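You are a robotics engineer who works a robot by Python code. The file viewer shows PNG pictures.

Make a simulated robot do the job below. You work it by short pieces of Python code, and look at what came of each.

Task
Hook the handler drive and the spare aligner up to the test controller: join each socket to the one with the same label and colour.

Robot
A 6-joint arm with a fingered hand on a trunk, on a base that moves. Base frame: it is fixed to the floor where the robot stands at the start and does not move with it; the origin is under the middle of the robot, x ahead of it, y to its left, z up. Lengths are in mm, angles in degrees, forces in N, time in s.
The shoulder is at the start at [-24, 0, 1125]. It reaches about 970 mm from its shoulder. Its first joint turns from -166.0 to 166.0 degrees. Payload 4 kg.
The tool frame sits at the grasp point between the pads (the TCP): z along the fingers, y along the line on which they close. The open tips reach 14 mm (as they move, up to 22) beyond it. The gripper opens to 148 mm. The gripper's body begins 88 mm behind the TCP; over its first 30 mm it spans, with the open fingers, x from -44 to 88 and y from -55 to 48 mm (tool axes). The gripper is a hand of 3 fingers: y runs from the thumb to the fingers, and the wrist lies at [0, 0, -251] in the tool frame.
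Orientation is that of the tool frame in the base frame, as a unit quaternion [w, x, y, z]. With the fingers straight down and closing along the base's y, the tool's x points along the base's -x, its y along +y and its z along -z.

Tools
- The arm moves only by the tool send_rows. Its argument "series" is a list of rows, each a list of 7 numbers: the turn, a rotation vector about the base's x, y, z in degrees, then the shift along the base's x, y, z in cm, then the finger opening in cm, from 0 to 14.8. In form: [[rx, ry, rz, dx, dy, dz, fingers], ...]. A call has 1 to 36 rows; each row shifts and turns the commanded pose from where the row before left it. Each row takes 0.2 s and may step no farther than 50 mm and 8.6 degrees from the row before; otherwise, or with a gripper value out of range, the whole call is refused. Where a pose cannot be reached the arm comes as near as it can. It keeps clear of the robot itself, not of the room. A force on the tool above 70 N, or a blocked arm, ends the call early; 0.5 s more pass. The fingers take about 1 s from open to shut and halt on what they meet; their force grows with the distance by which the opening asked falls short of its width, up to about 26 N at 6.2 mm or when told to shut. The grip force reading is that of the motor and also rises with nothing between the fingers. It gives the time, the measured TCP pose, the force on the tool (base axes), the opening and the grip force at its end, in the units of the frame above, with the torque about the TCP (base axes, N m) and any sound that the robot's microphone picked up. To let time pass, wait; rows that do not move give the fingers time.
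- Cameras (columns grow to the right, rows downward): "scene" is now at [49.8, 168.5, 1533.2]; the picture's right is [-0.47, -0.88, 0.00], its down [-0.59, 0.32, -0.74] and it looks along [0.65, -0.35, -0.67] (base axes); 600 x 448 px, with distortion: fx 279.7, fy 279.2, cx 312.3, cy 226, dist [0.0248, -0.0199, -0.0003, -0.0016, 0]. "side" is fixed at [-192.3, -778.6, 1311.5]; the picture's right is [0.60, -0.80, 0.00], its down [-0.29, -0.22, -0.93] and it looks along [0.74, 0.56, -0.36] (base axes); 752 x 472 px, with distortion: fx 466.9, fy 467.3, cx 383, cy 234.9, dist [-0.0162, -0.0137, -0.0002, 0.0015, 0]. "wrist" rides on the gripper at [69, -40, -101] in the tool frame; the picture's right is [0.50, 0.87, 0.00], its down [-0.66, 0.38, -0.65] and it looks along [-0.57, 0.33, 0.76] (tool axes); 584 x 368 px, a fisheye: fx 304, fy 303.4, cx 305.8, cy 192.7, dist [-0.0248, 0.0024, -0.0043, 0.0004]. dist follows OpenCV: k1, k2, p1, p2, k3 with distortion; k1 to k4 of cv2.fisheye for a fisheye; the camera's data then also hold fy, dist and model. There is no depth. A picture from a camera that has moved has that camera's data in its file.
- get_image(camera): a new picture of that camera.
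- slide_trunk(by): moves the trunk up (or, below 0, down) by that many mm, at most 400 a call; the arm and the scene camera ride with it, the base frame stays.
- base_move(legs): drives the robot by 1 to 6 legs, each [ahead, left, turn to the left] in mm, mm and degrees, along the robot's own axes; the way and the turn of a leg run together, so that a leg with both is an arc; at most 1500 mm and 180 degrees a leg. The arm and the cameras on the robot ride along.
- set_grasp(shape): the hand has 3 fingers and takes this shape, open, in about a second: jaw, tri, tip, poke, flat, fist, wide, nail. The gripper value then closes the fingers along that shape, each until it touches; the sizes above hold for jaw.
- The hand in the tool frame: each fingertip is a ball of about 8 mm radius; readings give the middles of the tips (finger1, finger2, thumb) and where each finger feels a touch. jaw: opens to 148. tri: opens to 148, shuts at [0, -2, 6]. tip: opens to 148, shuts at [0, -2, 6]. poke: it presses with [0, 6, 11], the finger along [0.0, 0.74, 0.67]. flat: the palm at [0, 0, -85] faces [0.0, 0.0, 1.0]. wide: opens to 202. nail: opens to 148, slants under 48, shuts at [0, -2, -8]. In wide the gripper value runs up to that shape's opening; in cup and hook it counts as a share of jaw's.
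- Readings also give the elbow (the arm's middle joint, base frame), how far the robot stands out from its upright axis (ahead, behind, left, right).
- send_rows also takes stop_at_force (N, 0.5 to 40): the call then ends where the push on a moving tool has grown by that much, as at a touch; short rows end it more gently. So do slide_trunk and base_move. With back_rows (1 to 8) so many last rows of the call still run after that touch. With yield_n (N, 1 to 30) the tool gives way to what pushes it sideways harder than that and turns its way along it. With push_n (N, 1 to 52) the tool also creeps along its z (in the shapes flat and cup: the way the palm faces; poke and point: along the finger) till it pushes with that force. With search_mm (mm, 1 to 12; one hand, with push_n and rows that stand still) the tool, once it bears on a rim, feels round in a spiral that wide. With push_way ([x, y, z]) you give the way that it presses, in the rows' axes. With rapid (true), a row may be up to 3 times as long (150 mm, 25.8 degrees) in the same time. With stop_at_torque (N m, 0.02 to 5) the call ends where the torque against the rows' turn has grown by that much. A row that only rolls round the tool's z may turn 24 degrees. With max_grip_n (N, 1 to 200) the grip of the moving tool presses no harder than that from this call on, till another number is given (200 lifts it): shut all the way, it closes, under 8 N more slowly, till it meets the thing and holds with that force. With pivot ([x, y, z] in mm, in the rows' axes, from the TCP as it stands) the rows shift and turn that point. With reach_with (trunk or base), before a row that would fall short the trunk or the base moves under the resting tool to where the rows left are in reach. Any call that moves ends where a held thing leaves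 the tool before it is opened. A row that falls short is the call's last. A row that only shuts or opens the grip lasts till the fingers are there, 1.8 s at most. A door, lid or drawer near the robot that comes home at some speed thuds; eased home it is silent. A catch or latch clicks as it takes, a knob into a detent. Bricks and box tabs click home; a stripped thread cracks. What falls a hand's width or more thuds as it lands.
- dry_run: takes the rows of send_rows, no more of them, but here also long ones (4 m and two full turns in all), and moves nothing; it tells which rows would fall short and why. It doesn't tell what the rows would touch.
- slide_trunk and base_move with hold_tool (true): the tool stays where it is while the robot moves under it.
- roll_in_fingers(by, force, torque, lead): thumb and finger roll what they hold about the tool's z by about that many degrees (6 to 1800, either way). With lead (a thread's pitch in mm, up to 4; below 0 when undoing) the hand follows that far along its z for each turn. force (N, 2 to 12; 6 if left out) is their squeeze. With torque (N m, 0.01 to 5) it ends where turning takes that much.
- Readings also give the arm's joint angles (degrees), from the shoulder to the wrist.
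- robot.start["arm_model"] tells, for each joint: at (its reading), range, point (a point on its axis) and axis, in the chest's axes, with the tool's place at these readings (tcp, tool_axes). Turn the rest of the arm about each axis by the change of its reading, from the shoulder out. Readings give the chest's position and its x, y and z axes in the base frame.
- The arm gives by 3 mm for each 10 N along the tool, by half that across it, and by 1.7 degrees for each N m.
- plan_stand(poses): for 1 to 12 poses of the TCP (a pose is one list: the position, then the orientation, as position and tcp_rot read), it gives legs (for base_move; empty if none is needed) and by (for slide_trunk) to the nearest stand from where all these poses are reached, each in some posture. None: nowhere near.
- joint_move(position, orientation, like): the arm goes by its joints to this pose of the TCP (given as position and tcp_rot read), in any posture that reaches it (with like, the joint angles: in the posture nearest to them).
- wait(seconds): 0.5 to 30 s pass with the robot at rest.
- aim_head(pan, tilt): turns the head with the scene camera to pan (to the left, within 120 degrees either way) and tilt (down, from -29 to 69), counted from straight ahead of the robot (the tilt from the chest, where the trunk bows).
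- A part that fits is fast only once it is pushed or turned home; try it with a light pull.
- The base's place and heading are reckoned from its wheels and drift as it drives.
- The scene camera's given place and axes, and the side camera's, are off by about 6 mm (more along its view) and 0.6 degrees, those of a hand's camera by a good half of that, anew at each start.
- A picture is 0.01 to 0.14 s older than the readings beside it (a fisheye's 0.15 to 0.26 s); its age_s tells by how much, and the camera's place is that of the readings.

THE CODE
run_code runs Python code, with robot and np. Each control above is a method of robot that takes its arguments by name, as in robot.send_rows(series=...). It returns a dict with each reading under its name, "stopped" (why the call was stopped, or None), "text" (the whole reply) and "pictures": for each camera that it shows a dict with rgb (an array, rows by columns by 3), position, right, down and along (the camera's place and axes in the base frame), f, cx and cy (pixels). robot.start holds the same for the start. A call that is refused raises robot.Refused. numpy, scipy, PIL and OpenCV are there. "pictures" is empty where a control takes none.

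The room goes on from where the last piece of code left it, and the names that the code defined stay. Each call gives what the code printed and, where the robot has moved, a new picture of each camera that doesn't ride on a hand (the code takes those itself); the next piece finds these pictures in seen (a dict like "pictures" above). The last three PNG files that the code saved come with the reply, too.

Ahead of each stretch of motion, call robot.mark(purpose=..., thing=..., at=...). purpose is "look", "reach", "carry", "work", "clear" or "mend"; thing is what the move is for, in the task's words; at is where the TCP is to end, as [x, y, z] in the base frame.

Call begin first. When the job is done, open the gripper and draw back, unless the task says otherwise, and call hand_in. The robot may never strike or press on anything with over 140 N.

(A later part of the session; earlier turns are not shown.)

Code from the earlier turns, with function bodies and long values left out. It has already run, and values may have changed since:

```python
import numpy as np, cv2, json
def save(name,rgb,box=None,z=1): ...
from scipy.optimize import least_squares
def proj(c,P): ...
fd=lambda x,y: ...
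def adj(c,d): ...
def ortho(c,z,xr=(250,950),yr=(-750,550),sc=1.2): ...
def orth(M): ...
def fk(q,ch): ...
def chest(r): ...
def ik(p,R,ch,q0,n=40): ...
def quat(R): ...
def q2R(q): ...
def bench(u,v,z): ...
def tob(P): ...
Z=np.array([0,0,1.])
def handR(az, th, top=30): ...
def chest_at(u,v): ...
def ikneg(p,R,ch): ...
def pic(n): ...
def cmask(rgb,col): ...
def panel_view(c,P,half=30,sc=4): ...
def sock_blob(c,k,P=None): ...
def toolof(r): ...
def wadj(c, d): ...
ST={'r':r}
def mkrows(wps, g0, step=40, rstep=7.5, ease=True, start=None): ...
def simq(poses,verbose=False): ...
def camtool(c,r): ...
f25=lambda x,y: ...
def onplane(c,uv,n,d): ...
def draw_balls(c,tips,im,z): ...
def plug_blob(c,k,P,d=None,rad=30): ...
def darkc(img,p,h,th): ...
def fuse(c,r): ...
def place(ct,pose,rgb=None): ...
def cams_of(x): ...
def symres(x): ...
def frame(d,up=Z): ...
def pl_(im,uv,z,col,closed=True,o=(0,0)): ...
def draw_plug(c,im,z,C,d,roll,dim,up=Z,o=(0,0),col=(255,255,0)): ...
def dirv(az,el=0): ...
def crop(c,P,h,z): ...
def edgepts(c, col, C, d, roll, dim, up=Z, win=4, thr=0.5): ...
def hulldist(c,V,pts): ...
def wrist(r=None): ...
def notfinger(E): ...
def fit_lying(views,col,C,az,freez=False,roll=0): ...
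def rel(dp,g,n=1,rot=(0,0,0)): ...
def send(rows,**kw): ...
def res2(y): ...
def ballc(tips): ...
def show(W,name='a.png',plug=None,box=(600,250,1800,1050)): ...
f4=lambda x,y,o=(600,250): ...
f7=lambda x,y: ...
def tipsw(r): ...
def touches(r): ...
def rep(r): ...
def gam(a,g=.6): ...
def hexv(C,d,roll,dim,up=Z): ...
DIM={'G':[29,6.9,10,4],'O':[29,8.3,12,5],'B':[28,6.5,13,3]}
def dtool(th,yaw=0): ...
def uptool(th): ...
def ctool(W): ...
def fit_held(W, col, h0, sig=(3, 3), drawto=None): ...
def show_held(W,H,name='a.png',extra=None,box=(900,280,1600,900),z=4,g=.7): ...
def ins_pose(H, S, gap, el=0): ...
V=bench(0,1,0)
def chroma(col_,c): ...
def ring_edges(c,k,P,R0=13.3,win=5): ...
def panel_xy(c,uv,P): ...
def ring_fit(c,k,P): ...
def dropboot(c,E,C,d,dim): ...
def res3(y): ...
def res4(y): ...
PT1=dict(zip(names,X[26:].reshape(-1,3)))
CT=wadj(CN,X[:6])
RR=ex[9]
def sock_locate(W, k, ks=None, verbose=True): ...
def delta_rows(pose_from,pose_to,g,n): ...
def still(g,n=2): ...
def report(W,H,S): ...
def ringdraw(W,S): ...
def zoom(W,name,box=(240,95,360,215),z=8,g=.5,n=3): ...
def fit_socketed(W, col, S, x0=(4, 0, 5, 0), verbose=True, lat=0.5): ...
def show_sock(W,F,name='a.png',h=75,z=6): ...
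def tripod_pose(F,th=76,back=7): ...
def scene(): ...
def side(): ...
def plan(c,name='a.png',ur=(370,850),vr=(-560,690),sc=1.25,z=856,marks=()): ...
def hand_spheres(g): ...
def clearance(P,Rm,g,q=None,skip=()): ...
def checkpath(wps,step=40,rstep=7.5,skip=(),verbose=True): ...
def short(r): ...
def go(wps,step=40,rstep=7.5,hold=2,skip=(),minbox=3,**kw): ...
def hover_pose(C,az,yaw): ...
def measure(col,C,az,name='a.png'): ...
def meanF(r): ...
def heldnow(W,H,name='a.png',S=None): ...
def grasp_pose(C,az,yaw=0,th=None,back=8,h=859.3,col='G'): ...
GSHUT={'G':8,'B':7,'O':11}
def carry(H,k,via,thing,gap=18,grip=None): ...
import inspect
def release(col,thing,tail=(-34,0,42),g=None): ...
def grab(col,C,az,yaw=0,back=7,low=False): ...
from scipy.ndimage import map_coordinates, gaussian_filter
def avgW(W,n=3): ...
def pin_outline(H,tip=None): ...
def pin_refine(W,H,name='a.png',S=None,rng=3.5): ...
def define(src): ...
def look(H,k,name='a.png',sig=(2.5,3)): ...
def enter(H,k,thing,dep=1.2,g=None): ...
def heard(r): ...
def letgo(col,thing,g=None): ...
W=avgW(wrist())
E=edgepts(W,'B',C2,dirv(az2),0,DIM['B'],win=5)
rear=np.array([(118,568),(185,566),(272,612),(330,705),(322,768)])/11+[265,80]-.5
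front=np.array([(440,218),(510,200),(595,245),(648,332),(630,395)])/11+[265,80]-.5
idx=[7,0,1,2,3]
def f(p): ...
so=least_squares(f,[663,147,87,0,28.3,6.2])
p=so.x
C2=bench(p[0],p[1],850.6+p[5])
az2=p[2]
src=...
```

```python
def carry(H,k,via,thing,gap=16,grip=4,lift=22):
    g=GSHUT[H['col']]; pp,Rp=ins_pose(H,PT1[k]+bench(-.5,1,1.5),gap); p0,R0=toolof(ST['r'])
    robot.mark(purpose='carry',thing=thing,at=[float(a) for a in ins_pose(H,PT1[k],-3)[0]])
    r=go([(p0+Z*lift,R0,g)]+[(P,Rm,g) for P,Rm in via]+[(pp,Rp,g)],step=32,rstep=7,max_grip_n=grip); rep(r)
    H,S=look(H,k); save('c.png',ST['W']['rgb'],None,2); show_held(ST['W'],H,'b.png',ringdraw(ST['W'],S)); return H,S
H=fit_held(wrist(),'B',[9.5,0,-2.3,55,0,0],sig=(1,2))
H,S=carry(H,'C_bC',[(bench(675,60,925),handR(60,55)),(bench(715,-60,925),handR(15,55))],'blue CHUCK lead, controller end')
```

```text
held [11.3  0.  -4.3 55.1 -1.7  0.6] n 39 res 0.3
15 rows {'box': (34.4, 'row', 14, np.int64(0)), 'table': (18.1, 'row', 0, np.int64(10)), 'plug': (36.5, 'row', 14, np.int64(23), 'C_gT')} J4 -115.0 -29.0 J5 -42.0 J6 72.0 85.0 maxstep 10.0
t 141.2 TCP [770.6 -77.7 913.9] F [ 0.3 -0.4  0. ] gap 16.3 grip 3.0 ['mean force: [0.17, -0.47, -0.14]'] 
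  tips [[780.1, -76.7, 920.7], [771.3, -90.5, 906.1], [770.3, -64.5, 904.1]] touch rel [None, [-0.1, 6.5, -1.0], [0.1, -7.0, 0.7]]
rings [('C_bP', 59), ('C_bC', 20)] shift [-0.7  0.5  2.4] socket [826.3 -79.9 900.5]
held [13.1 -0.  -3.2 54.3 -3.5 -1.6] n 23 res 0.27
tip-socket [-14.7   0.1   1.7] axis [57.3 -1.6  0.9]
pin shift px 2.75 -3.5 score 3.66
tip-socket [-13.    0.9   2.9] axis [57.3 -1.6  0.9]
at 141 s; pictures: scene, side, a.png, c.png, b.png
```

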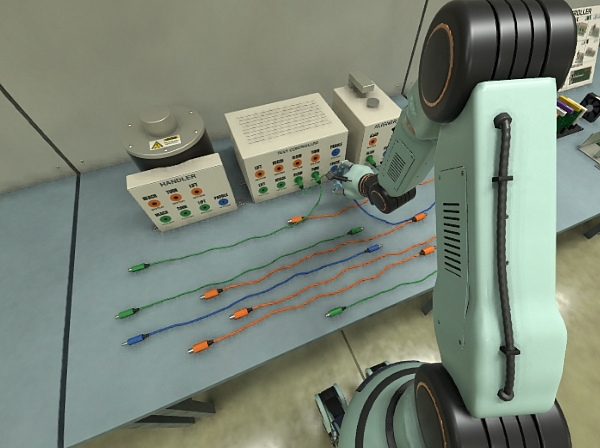

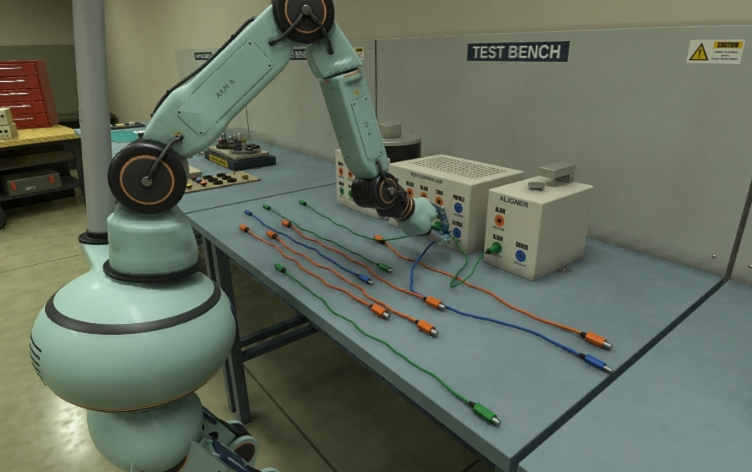

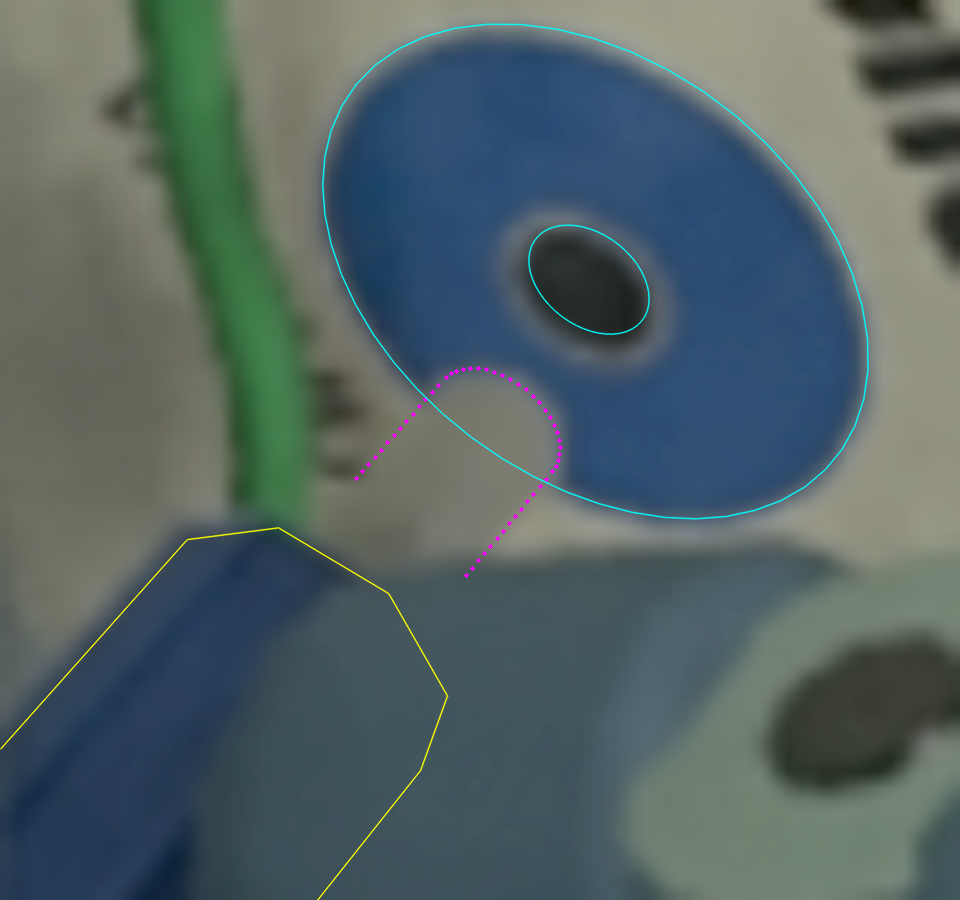

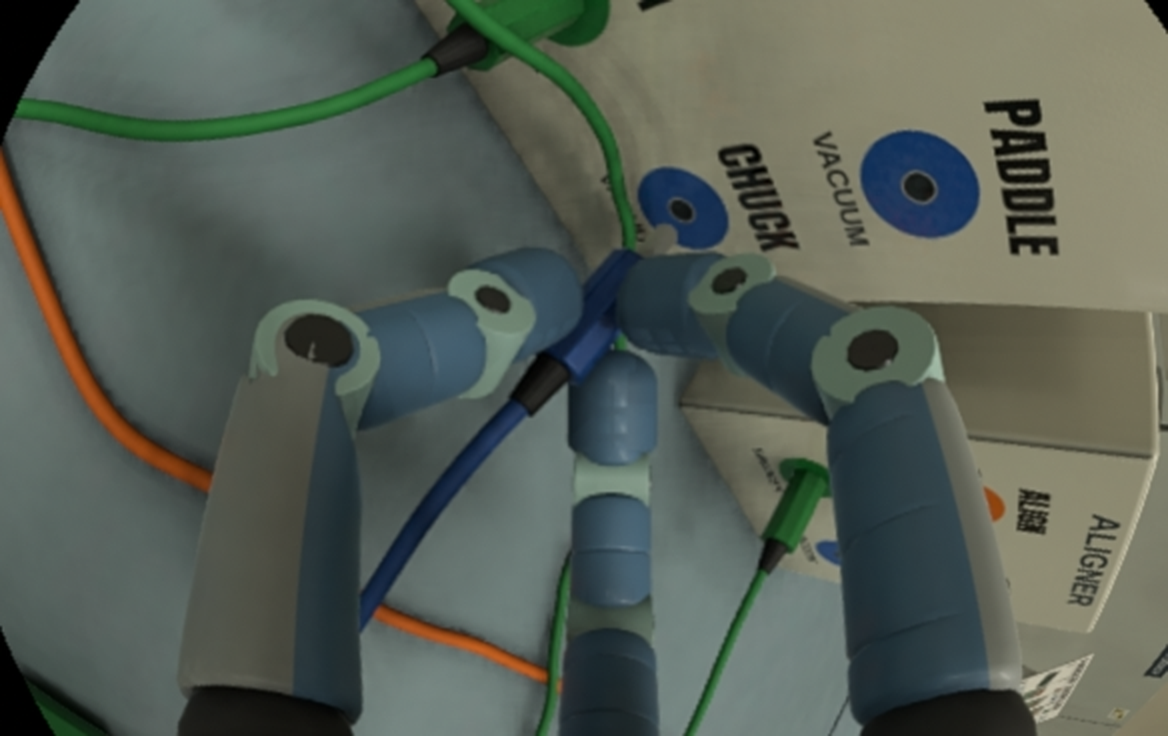

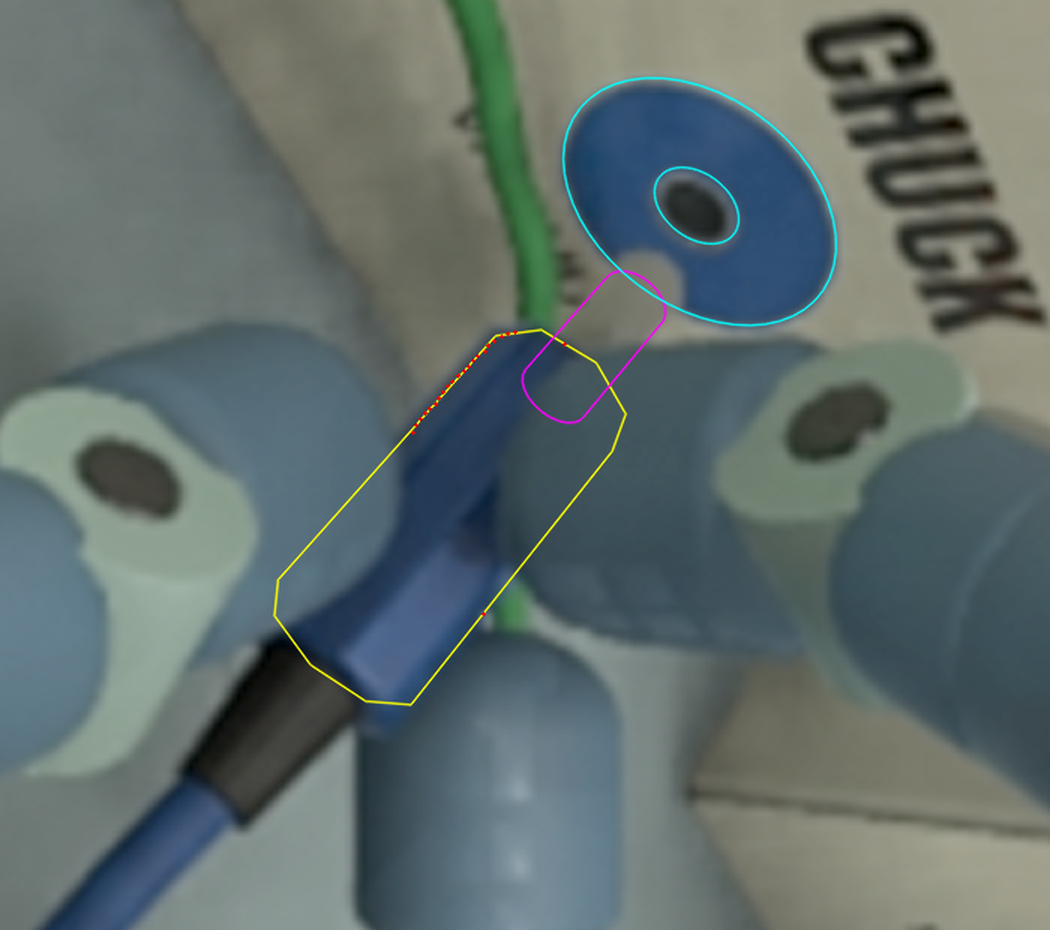

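```python
W=ST['W']=avgW(wrist(),6)
def bluezoom(W,name='a.png',box=(250,90,360,215),z=8):
    a=W['rgb'].astype(float); save(name,gam(np.clip(a*1.25,0,255),.6),box,z)
bluezoom(W)
print(RR)
```

```text
13.607499460410285
at 141 s; pictures: a.png
```

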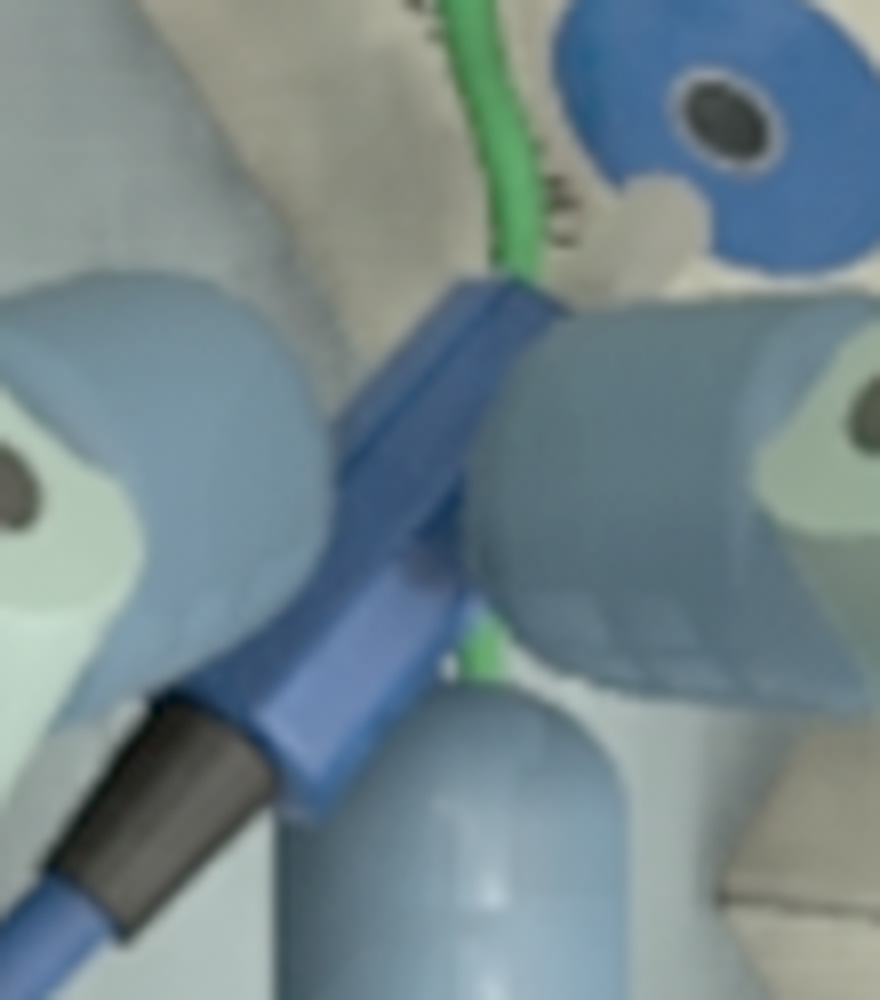

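```python
def fit_pts(W,H,rear={},front={},tipuv=None,org=(250,90),z=8):
    col=H['col']; dim=DIM[col]; pin=W['tips'][1:].mean(0); up=uptool(52); cv_=lambda p:np.array(p)/z+org-.5
    def unpack(h):
        d=dtool(h[3],h[4]); dd,aa,bb=frame(d,up); return pin+dd*h[0]+aa*h[1]+bb*h[2],d
    def f(h):
        C,d=unpack(h); uv=proj(CT,hexv(C,d,h[5],dim,up)); o=[(uv[i]-cv_(p))/.6 for i,p in rear.items()]+[(uv[8+i]-cv_(p))/.6 for i,p in front.items()]
        if tipuv is not None: o.append((proj(CT,C+d*(dim[0]/2+dim[2]))[0]-tipuv)/.6)
        return np.r_[np.concatenate(o),h[1]/.6,h[5]/8]
    so=least_squares(f,H['h']); h=so.x; C,d=unpack(h); print('held',h,'res',so.fun.round(1))
    return {'h':h,'C':C,'d':d,'col':col,'tip':C+d*(dim[0]/2+dim[2]),'front':C+d*dim[0]/2,'E':[]}
def hole_center(W,S,rad=5.5):
    # centroid of the dark hole, in the panel's plane
    g=np.arange(-rad,rad+.01,.2); a,b=np.meshgrid(g,g); P=S+a.ravel()[:,None]*V+b.ravel()[:,None]*Z; uv=proj(W,P)
    I=map_coordinates(W['rgb'].astype(float).max(2),[uv[:,1],uv[:,0]],order=1); k=np.hypot(a,b).ravel()<rad; lo,hi=np.percentile(I[k],[5,90]); w=np.clip(((lo+hi)/2-I)/(hi-lo)*4+.5,0,1)*k
    c=(w@np.c_[a.ravel(),b.ravel()])/w.sum(); return S+c[0]*V+c[1]*Z,np.sqrt(w.sum()*.04/np.pi)
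H2=fit_pts(W,H,rear={0:(182,680),1:(245,712),2:(308,778),3:(315,822)},front={7:(462,280),0:(515,278)},tipuv=proj(CT,H['tip'])[0])
S=sock_locate(W,'C_bC'); S2,hr=hole_center(W,S); print(tob(S2-S),hr); S3,hr=hole_center(W,PT1['C_bP']+S-PT1['C_bC']); print(tob(S3),hr,tob(S3-S2))
report(W,H2,S2); show_held(W,H2,'b.png',ringdraw(W,S2)); H2=pin_refine(W,H2,S=S2); report(W,H2,S2)
```

```text
held [ 9.7  0.1 -3.2 43.8  2.7 -4.8] res [-1.4 -2.8  1.3  1.9  0.5  1.3  0.2 -1.2 -0.7  0.5 -1.   0.7  1.  -0.3  0.1 -0.6]
rings [('C_bP', 59)] shift [-0.2  0.3  2.3] socket [826.7 -80.1 900.4]
[ 0.  -0.6 -0.8] 3.2875766675096254
[826.7 -80.4 965.4] 3.389855417095223 [-0.   0.3 65.7]
tip-socket [-18.8   5.2   9.2] axis [56.   4.6 11.3]
pin shift px -0.25 -0.25 score 2.95
tip-socket [-18.8   5.4   9.2] axis [56.   4.6 11.3]
at 141 s; pictures: b.png, a.png
```

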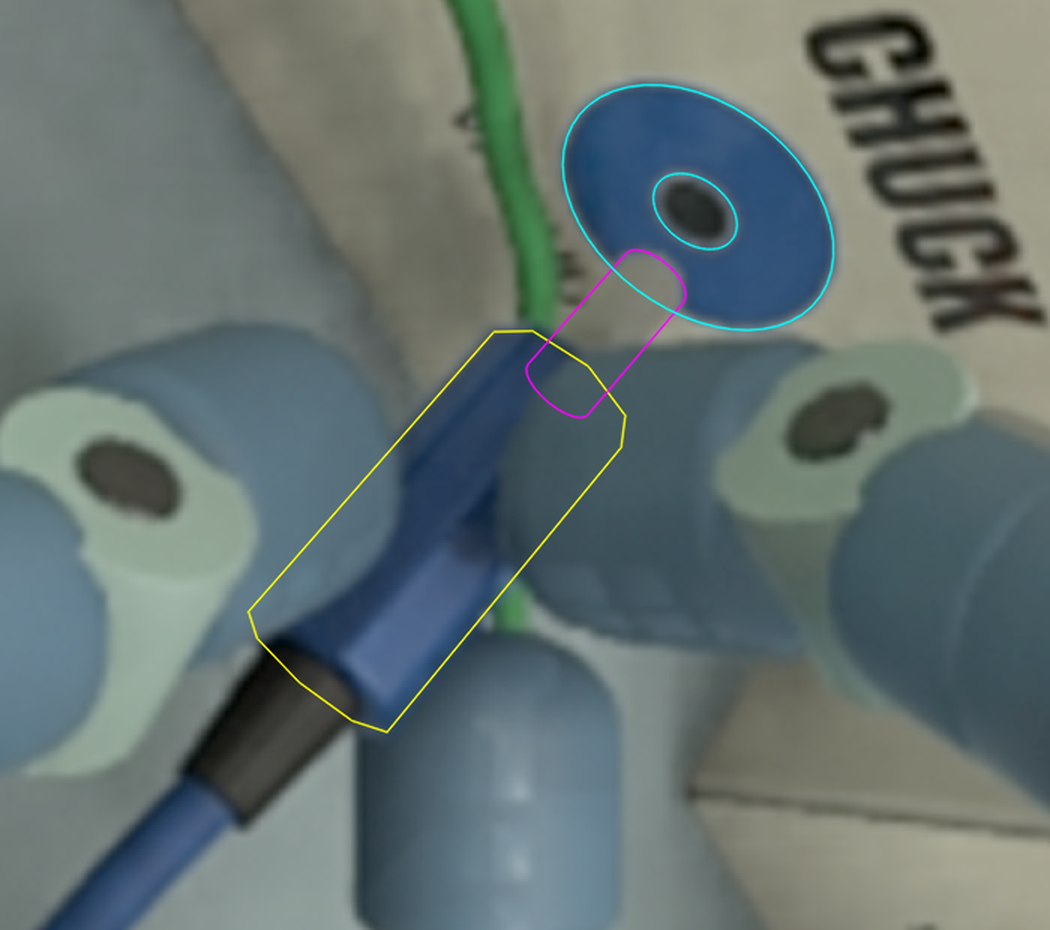

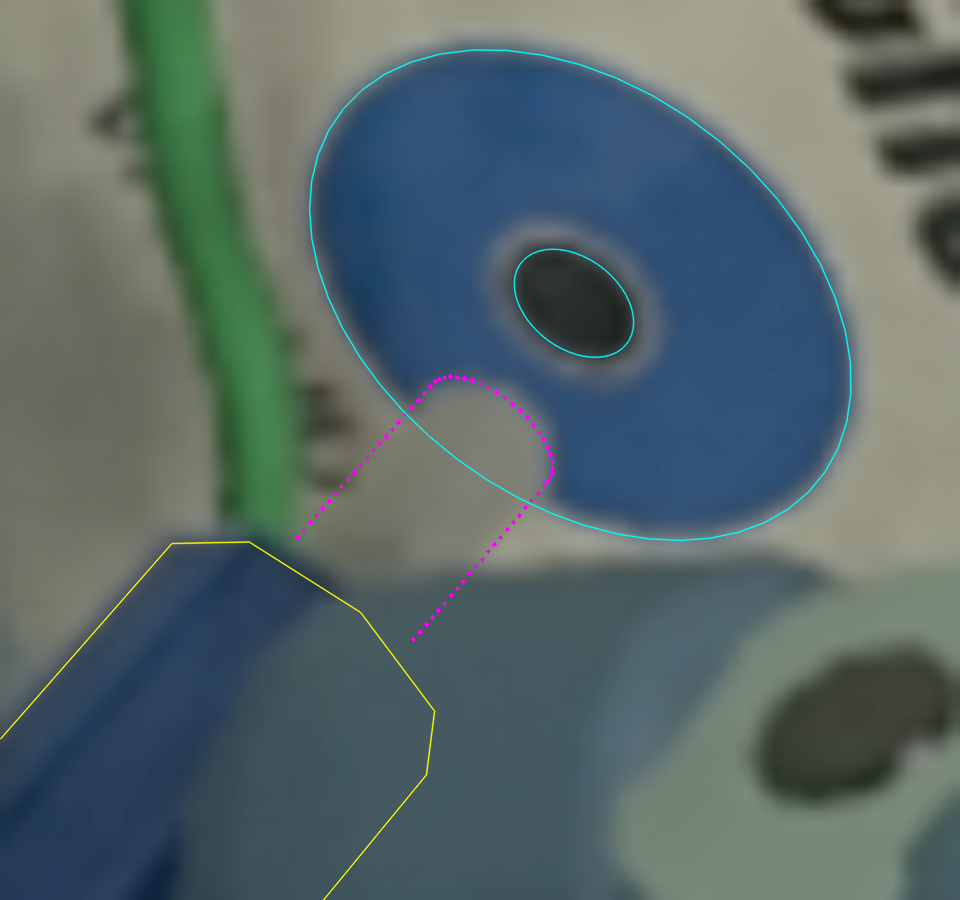

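```python
def sideavg(n=6):
    c=side(); c=dict(c); c['rgb']=np.mean([c['rgb']]+[pic('side')['rgb'] for _ in range(n)],0).round().astype(np.uint8); return c
def sideview(W,Hs,S,name='a.png',z=22):
    c=sideavg(); uv=proj(c,S)[0].astype(int); o=uv-[28,20]; im=gam(cv2.resize(c['rgb'][o[1]:o[1]+40,o[0]:o[0]+46],None,fx=z,fy=z,interpolation=cv2.INTER_CUBIC),.7)
    an=np.linspace(0,2*np.pi,50); pl_(im,proj(c,S+RR*(np.cos(an)[:,None]*V+np.sin(an)[:,None]*Z)),z,(0,255,255),o=o); p_,R_=W['pose']
    for Hh,cc in zip(Hs,[(255,255,0),(255,0,0)]):
        for q in proj(c,[p_+R_@Hh['tip'],p_+R_@Hh['front']]): cv2.circle(im,tuple(np.round((q-o+.5)*z-.5).astype(int).tolist()),4,cc,-1)
    save(name,im)
sideview(W,[H2,H],S2)
```

```text
at 141 s; pictures: a.png
```

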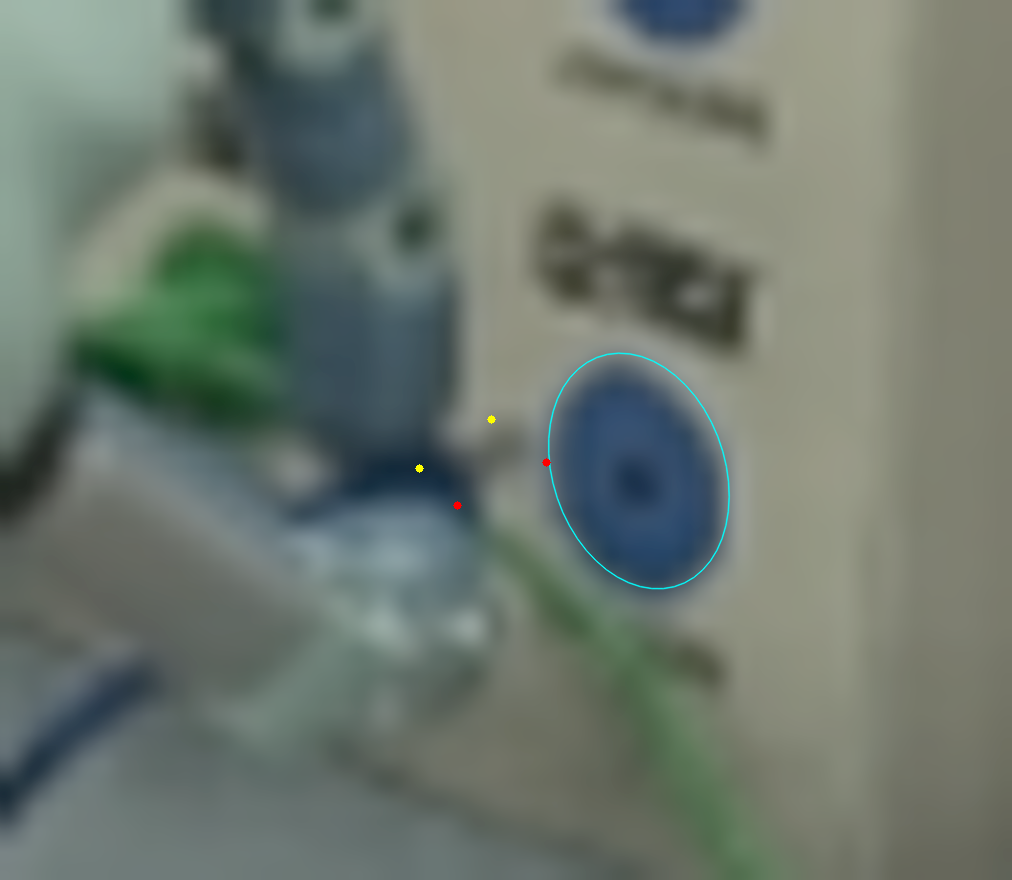

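```python
BIAS=bench(-1.3,1.2,1.6)
def approach(H,S,thing,gap=3,el=0):
    g=GSHUT[H['col']]; W=ST['W']
    robot.mark(purpose='work',thing=thing,at=[float(a) for a in ins_pose(H,S,-DIM[H['col']][2])[0]])
    r=send(delta_rows(W['pose'],ins_pose(H,S+BIAS,gap,el),g,3)+still(g,2)); rep(r); return r
H=H2; S=S2; ST['S']=S
r=approach(H,S,'blue CHUCK lead, controller end',gap=4,el=8)
W=avgW(wrist()); ST['W']=W; Sr=sock_locate(W,'C_bC'); S=Sr+bench(0,-.6,-.8); H=pin_refine(W,H,S=S); report(W,H,S+BIAS); sideview(W,[H],S,'b.png')
```

```text
t 142.3 TCP [784.9 -79.4 907.3] F [ 0.9 -0.1 -0.5] gap 16.4 grip 2.5 ['mean force: [0.15, 0.04, 0.13]'] 
  tips [[794.8, -79.3, 913.6], [784.0, -92.2, 899.3], [785.0, -66.1, 897.7]] touch rel [None, [0.6, 6.6, -0.4], [-0.7, -6.8, 0.9]]
rings [('C_bP', 53)] shift [-0.3  0.9  1.1] socket [826.6 -79.4 899.3]
pin shift px 0.0 -1.25 score 1.53
tip-socket [-3.2  0.4  0.8] axis [56.8 -0.1  7.9]
at 142 s; pictures: scene, side, a.png, b.png
```

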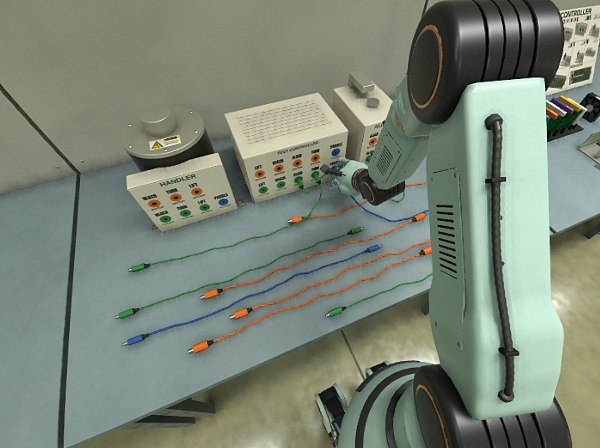

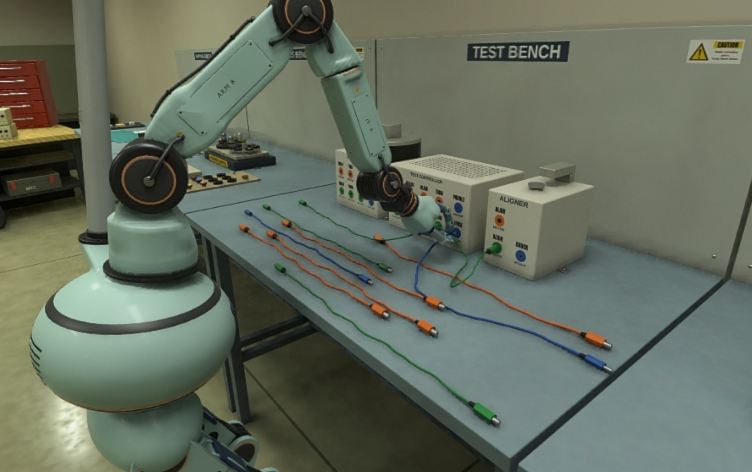

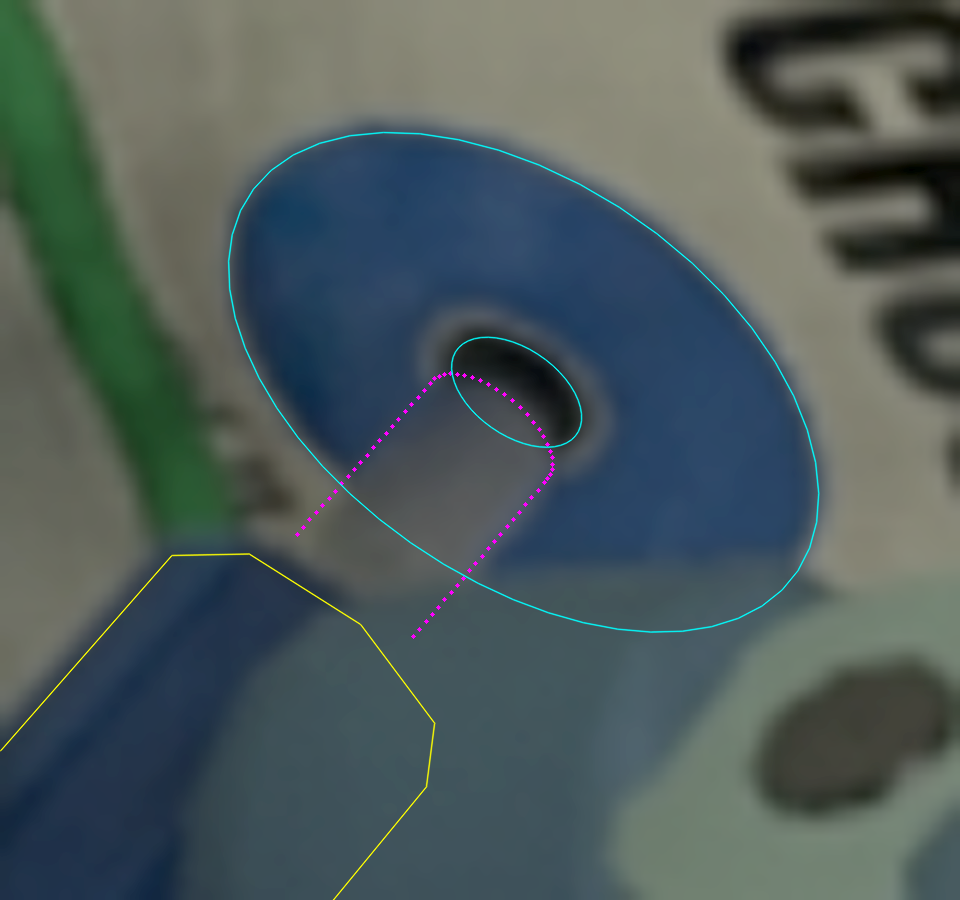

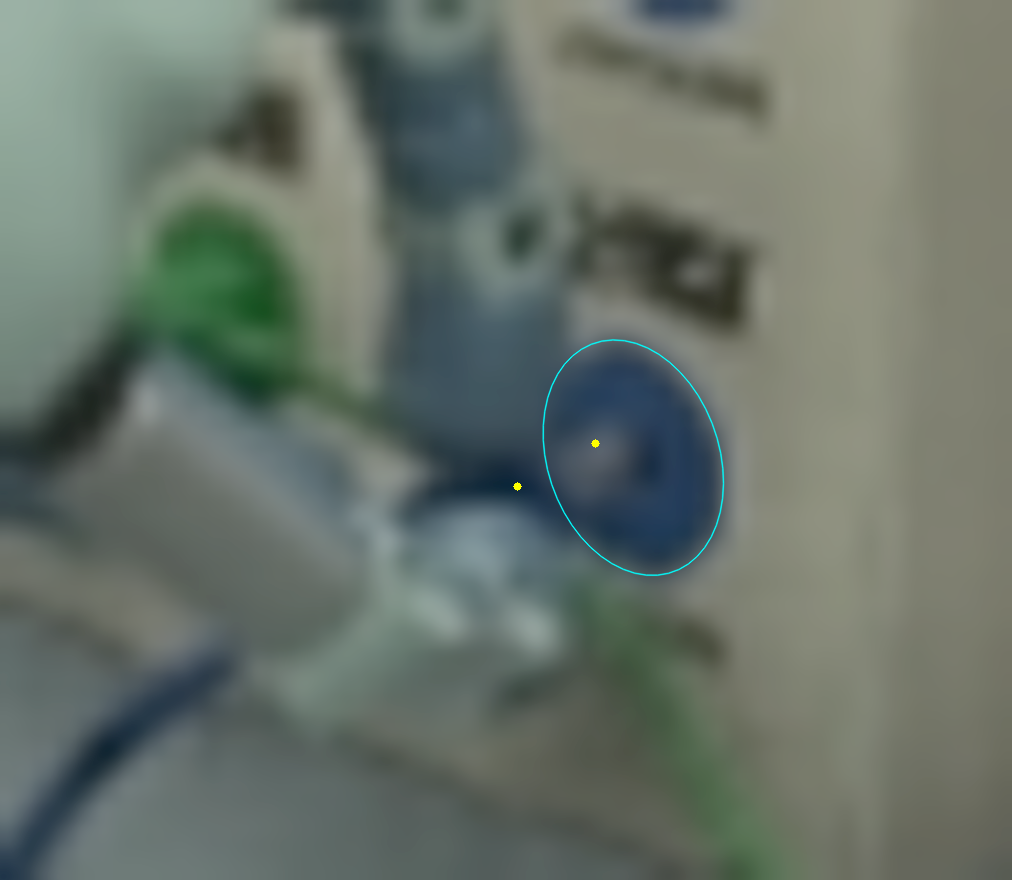

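```python
g=7
r=send(rel(bench(1.5,-.2,-.9),g,1)+rel(bench(3.5,0,.3),g,3)+still(g,3)); rep(r); print('F',tob(meanF(r)))
W=avgW(wrist()); ST['W']=W; Sr=sock_locate(W,'C_bC'); S=Sr+bench(0,-.4,-.8); H3=pin_refine(W,H,S=S); report(W,H,S+BIAS); bluezoom(W,'b.png')
```

```text
t 143.8 TCP [788.7 -80.  905.9] F [-0.7 -0.1 -0.3] gap 16.4 grip 3.4 ['mean force: [0.07, 0.1, -0.16]'] 
  tips [[798.7, -79.9, 912.2], [787.8, -92.7, 897.9], [788.9, -66.7, 896.3]] touch rel [None, [-0.9, 6.2, -0.7], [0.4, -7.0, -0.5]]
F [ 0.   0.1 -0.2]
rings [('C_bP', 56)] shift [-0.6  0.9  1.6] socket [826.3 -79.4 899.8]
pin shift px -1.25 0.75 score 1.04
tip-socket [ 1.2 -1.5 -1.1] axis [56.8 -0.1  7.8]
at 144 s; pictures: scene, side, a.png, b.png
```

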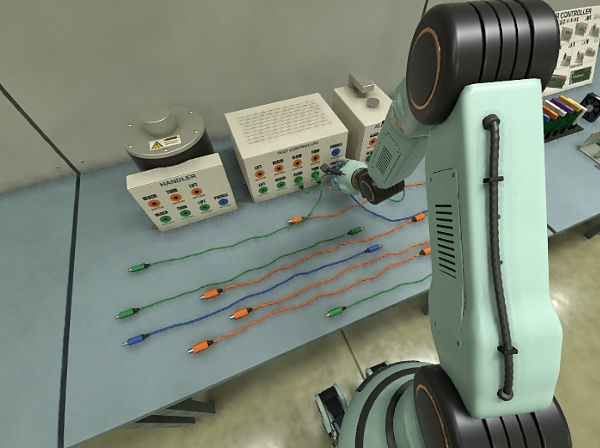

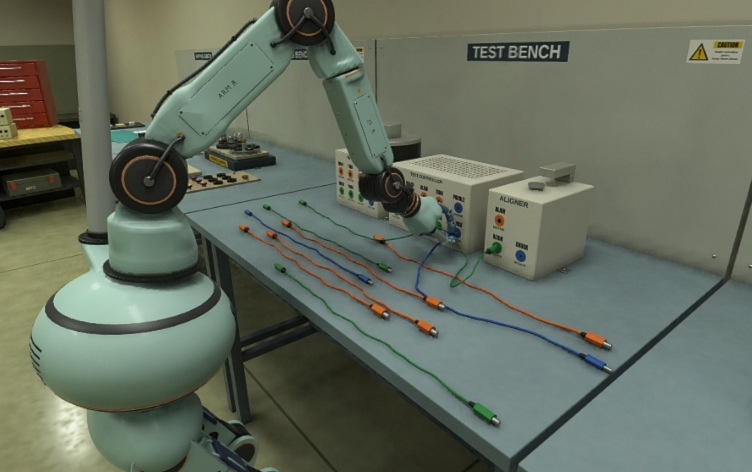

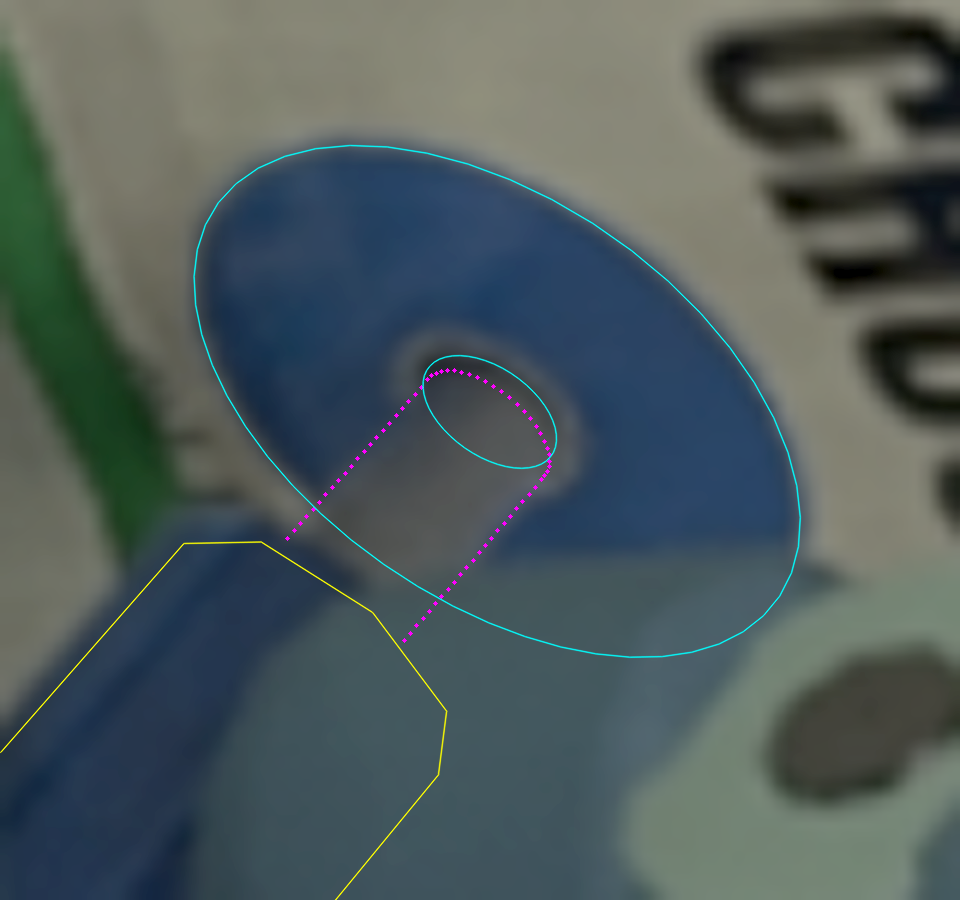

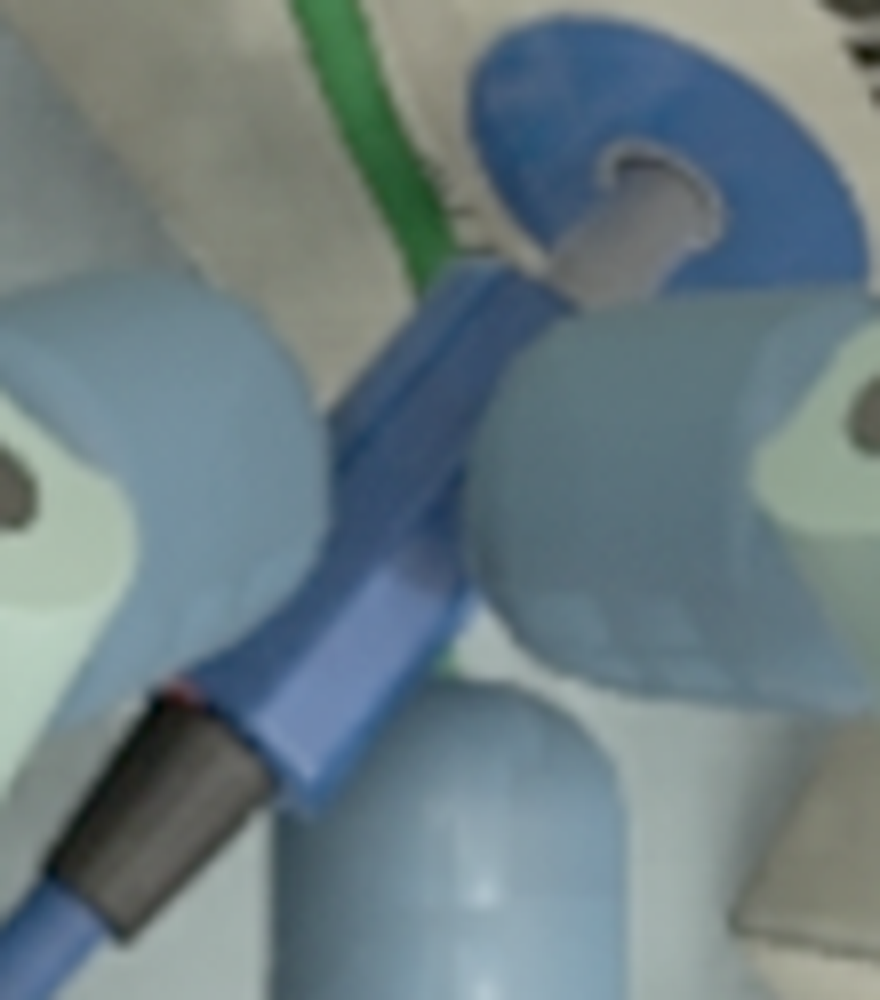

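```python
r=send(rel(bench(1.5,.3,.8),g,1)+rel(bench(2.0,.4,3.0),g,3)+still(g,2)); rep(r); print('F',tob(meanF(r)))
W=avgW(wrist()); ST['W']=W; bluezoom(W,'b.png')
```

```text
t 145.5 TCP [792.  -78.6 910. ] F [-3.3 -0.3 -0.4] gap 16.4 grip 3.7 ['mean force: [-2.77, 0.87, -0.48]'] 
  tips [[799.9, -78.9, 915.5], [791.7, -91.1, 902.0], [792.2, -65.3, 900.4]] touch rel [None, [-0.6, 5.9, 0.2], [-0.6, -6.4, 0.8]]
F [-2.9  0.2 -0.5]
at 145 s; pictures: scene, side, b.png
```

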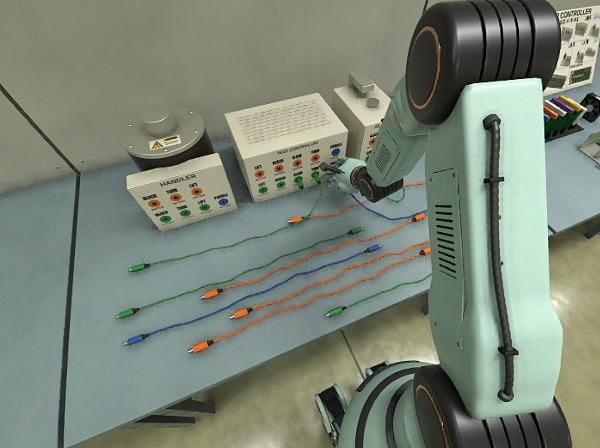

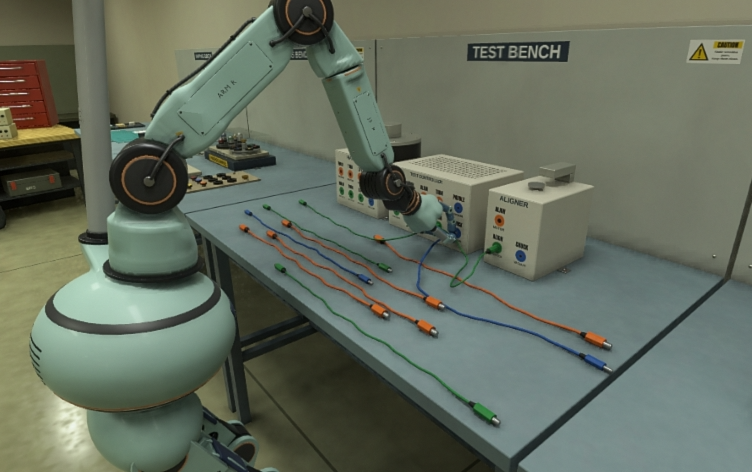

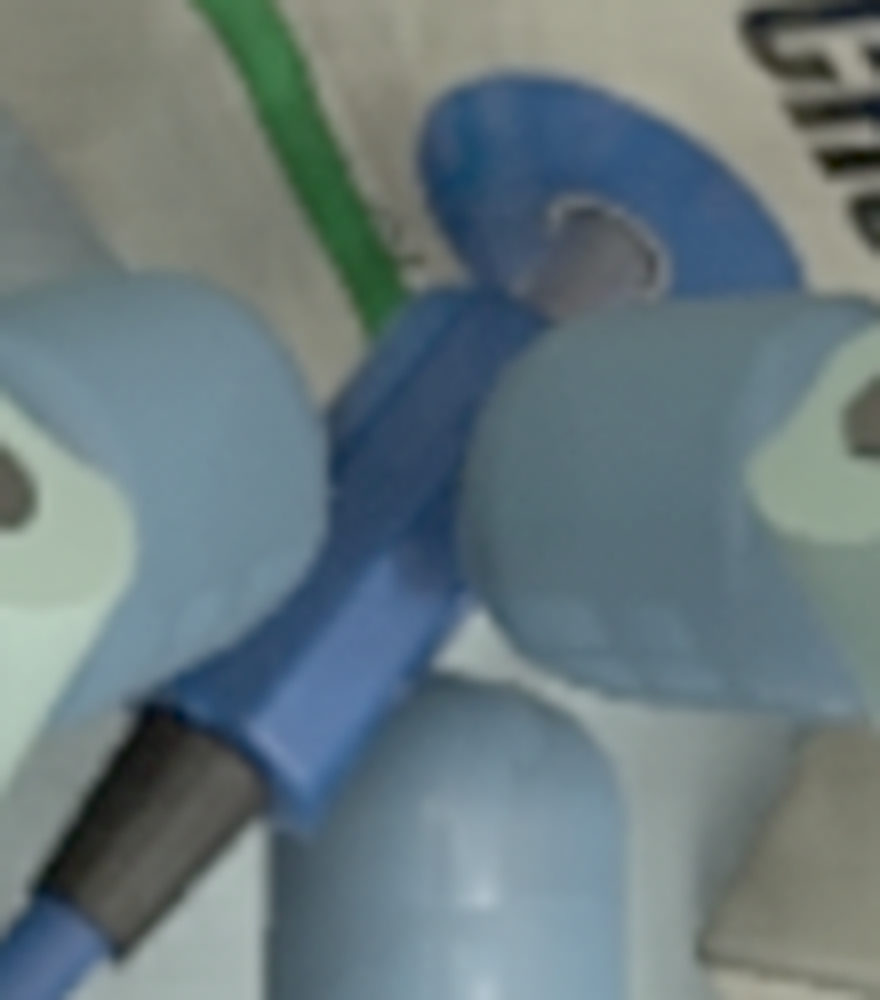

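```python
r=send(rel(bench(0,0,1.0),0,1)+rel(bench(2,0,.3),0,2)+rel(bench(12,0,0),0,6)+still(0,2),max_grip_n=11,stop_at_force=13); rep(r); print('F',tob(meanF(r)))
W=avgW(wrist()); ST['W']=W; bluezoom(W,'b.png')
```

```text
t 147.8 TCP [804.2 -79.4 912.5] F [-6.4 -0.7  3.4] gap 13.8 grip 11.4 ['mean force: [-5.72, 1.47, 3.71]'] 
  tips [[805.2, -78.8, 913.7], [804.3, -88.9, 907.4], [804.0, -70.4, 906.2]] touch rel [None, [2.9, 4.2, -4.3], [0.2, -4.7, -1.5]]
F [-5.9  0.1  3.7]
at 148 s; pictures: scene, side, b.png
```

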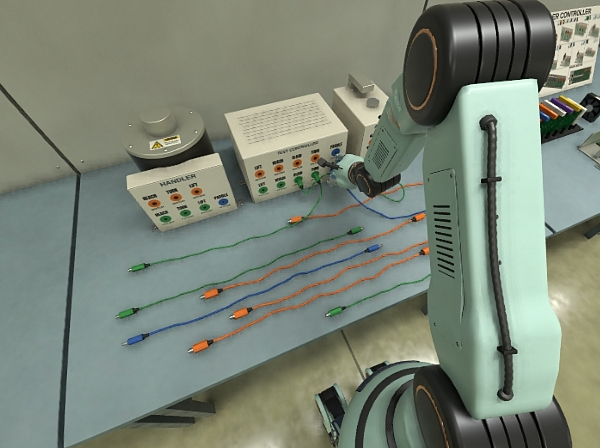

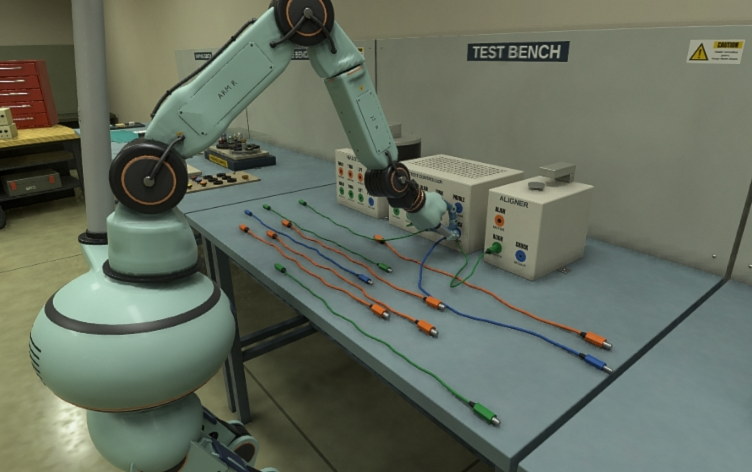

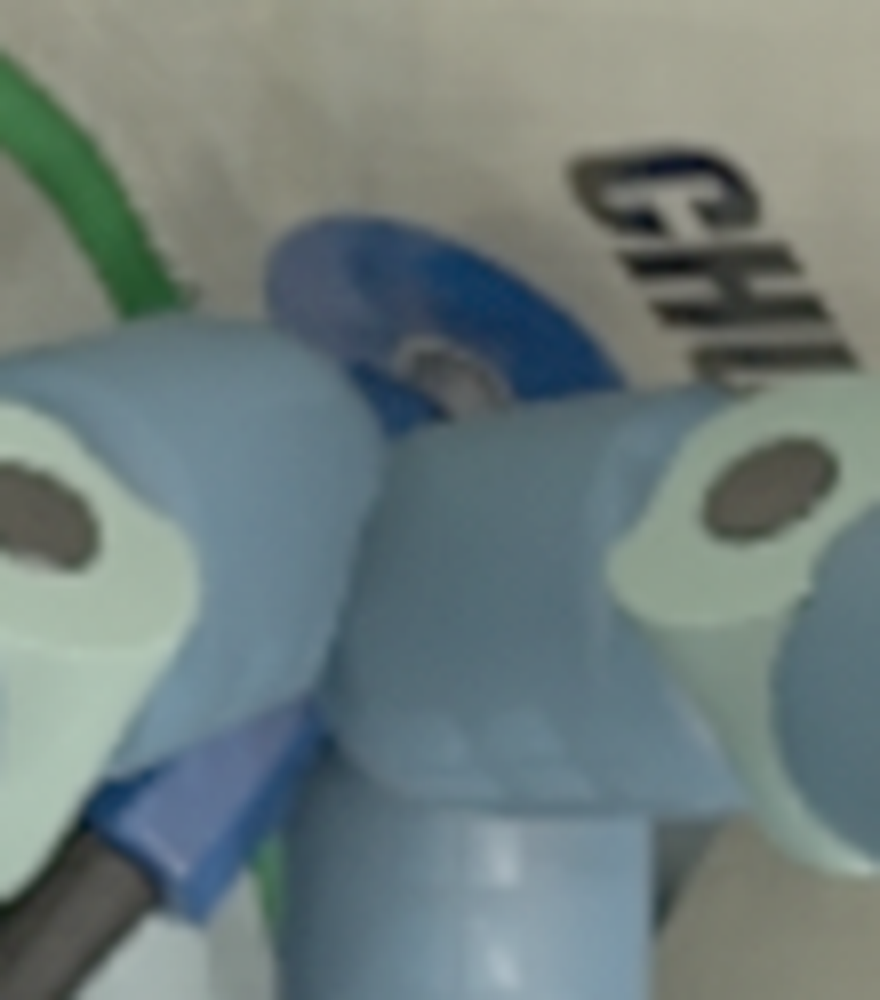

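```python
def regrip_open(col,S,thing,depth=4,pitch=6,back=7,th=76,up=3.5,g=30):
    dim=DIM[col]; d=dirv(0,pitch); F={'C':S+d*(depth-dim[2]-dim[0]/2),'d':d}; Pt,Rt=tripod_pose(F,th,back); p0,R0=toolof(ST['r']); Fm=tob(meanF(ST['r']))
    robot.mark(purpose='work',thing=thing,at=[float(a) for a in Pt])
    un=bench(float(np.clip(Fm[0]*.6,-6,0)),0,up); p1=p0+bench(0,0,max(up-Fm[2]*.3,0)); p2=np.array(Pt)+bench(-3,0,0); p2[2]=p1[2]-1
    rows=rel(un,ST['g'],1)+rel(p2-p1,g,3)+delta_rows((p2,R0),(Pt,Rt),g,3)+still(g,2)
    r=send(rows); rep(r)
    W=avgW(wrist()); ST['W']=W; return W
S=Sr+bench(0,-.4,-.8)
W=regrip_open('B',S,'blue CHUCK lead, controller end',depth=5)
Sr=sock_locate(W,'C_bC'); S=Sr+bench(0,-.4,-.8); F=fit_socketed(W,'B',S,x0=(5,0,6,0)); show_sock(W,F,'a.png',h=75,z=6); save('c.png',W['rgb'],None,2)
Pt,Rt=tripod_pose(F,th=76,back=7); print(tob(Pt-W['pose'][0]))
```

```text
t 149.8 TCP [791.2 -77.4 897.6] F [ 0.4 -0.  -0.1] gap 29.6 grip 0.0 ['mean force: [0.36, 0.14, 0.39]'] 
  tips [[802.6, -77.0, 917.5], [794.2, -96.1, 885.3], [795.1, -57.3, 884.7]] touch rel [None, None, None]
rings [('C_bP', 58), ('C_bC', 22)] shift [-0.7  1.9  2.9] socket [826.2 -78.5 901.1]
depth,yaw,pitch,roll [  4.2  -3.1  -1.6 -10.5   0.3  -0.4] n 38 res 0.32
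[-0.9  1.7  4.2]
at 150 s; pictures: scene, side, a.png, c.png
```

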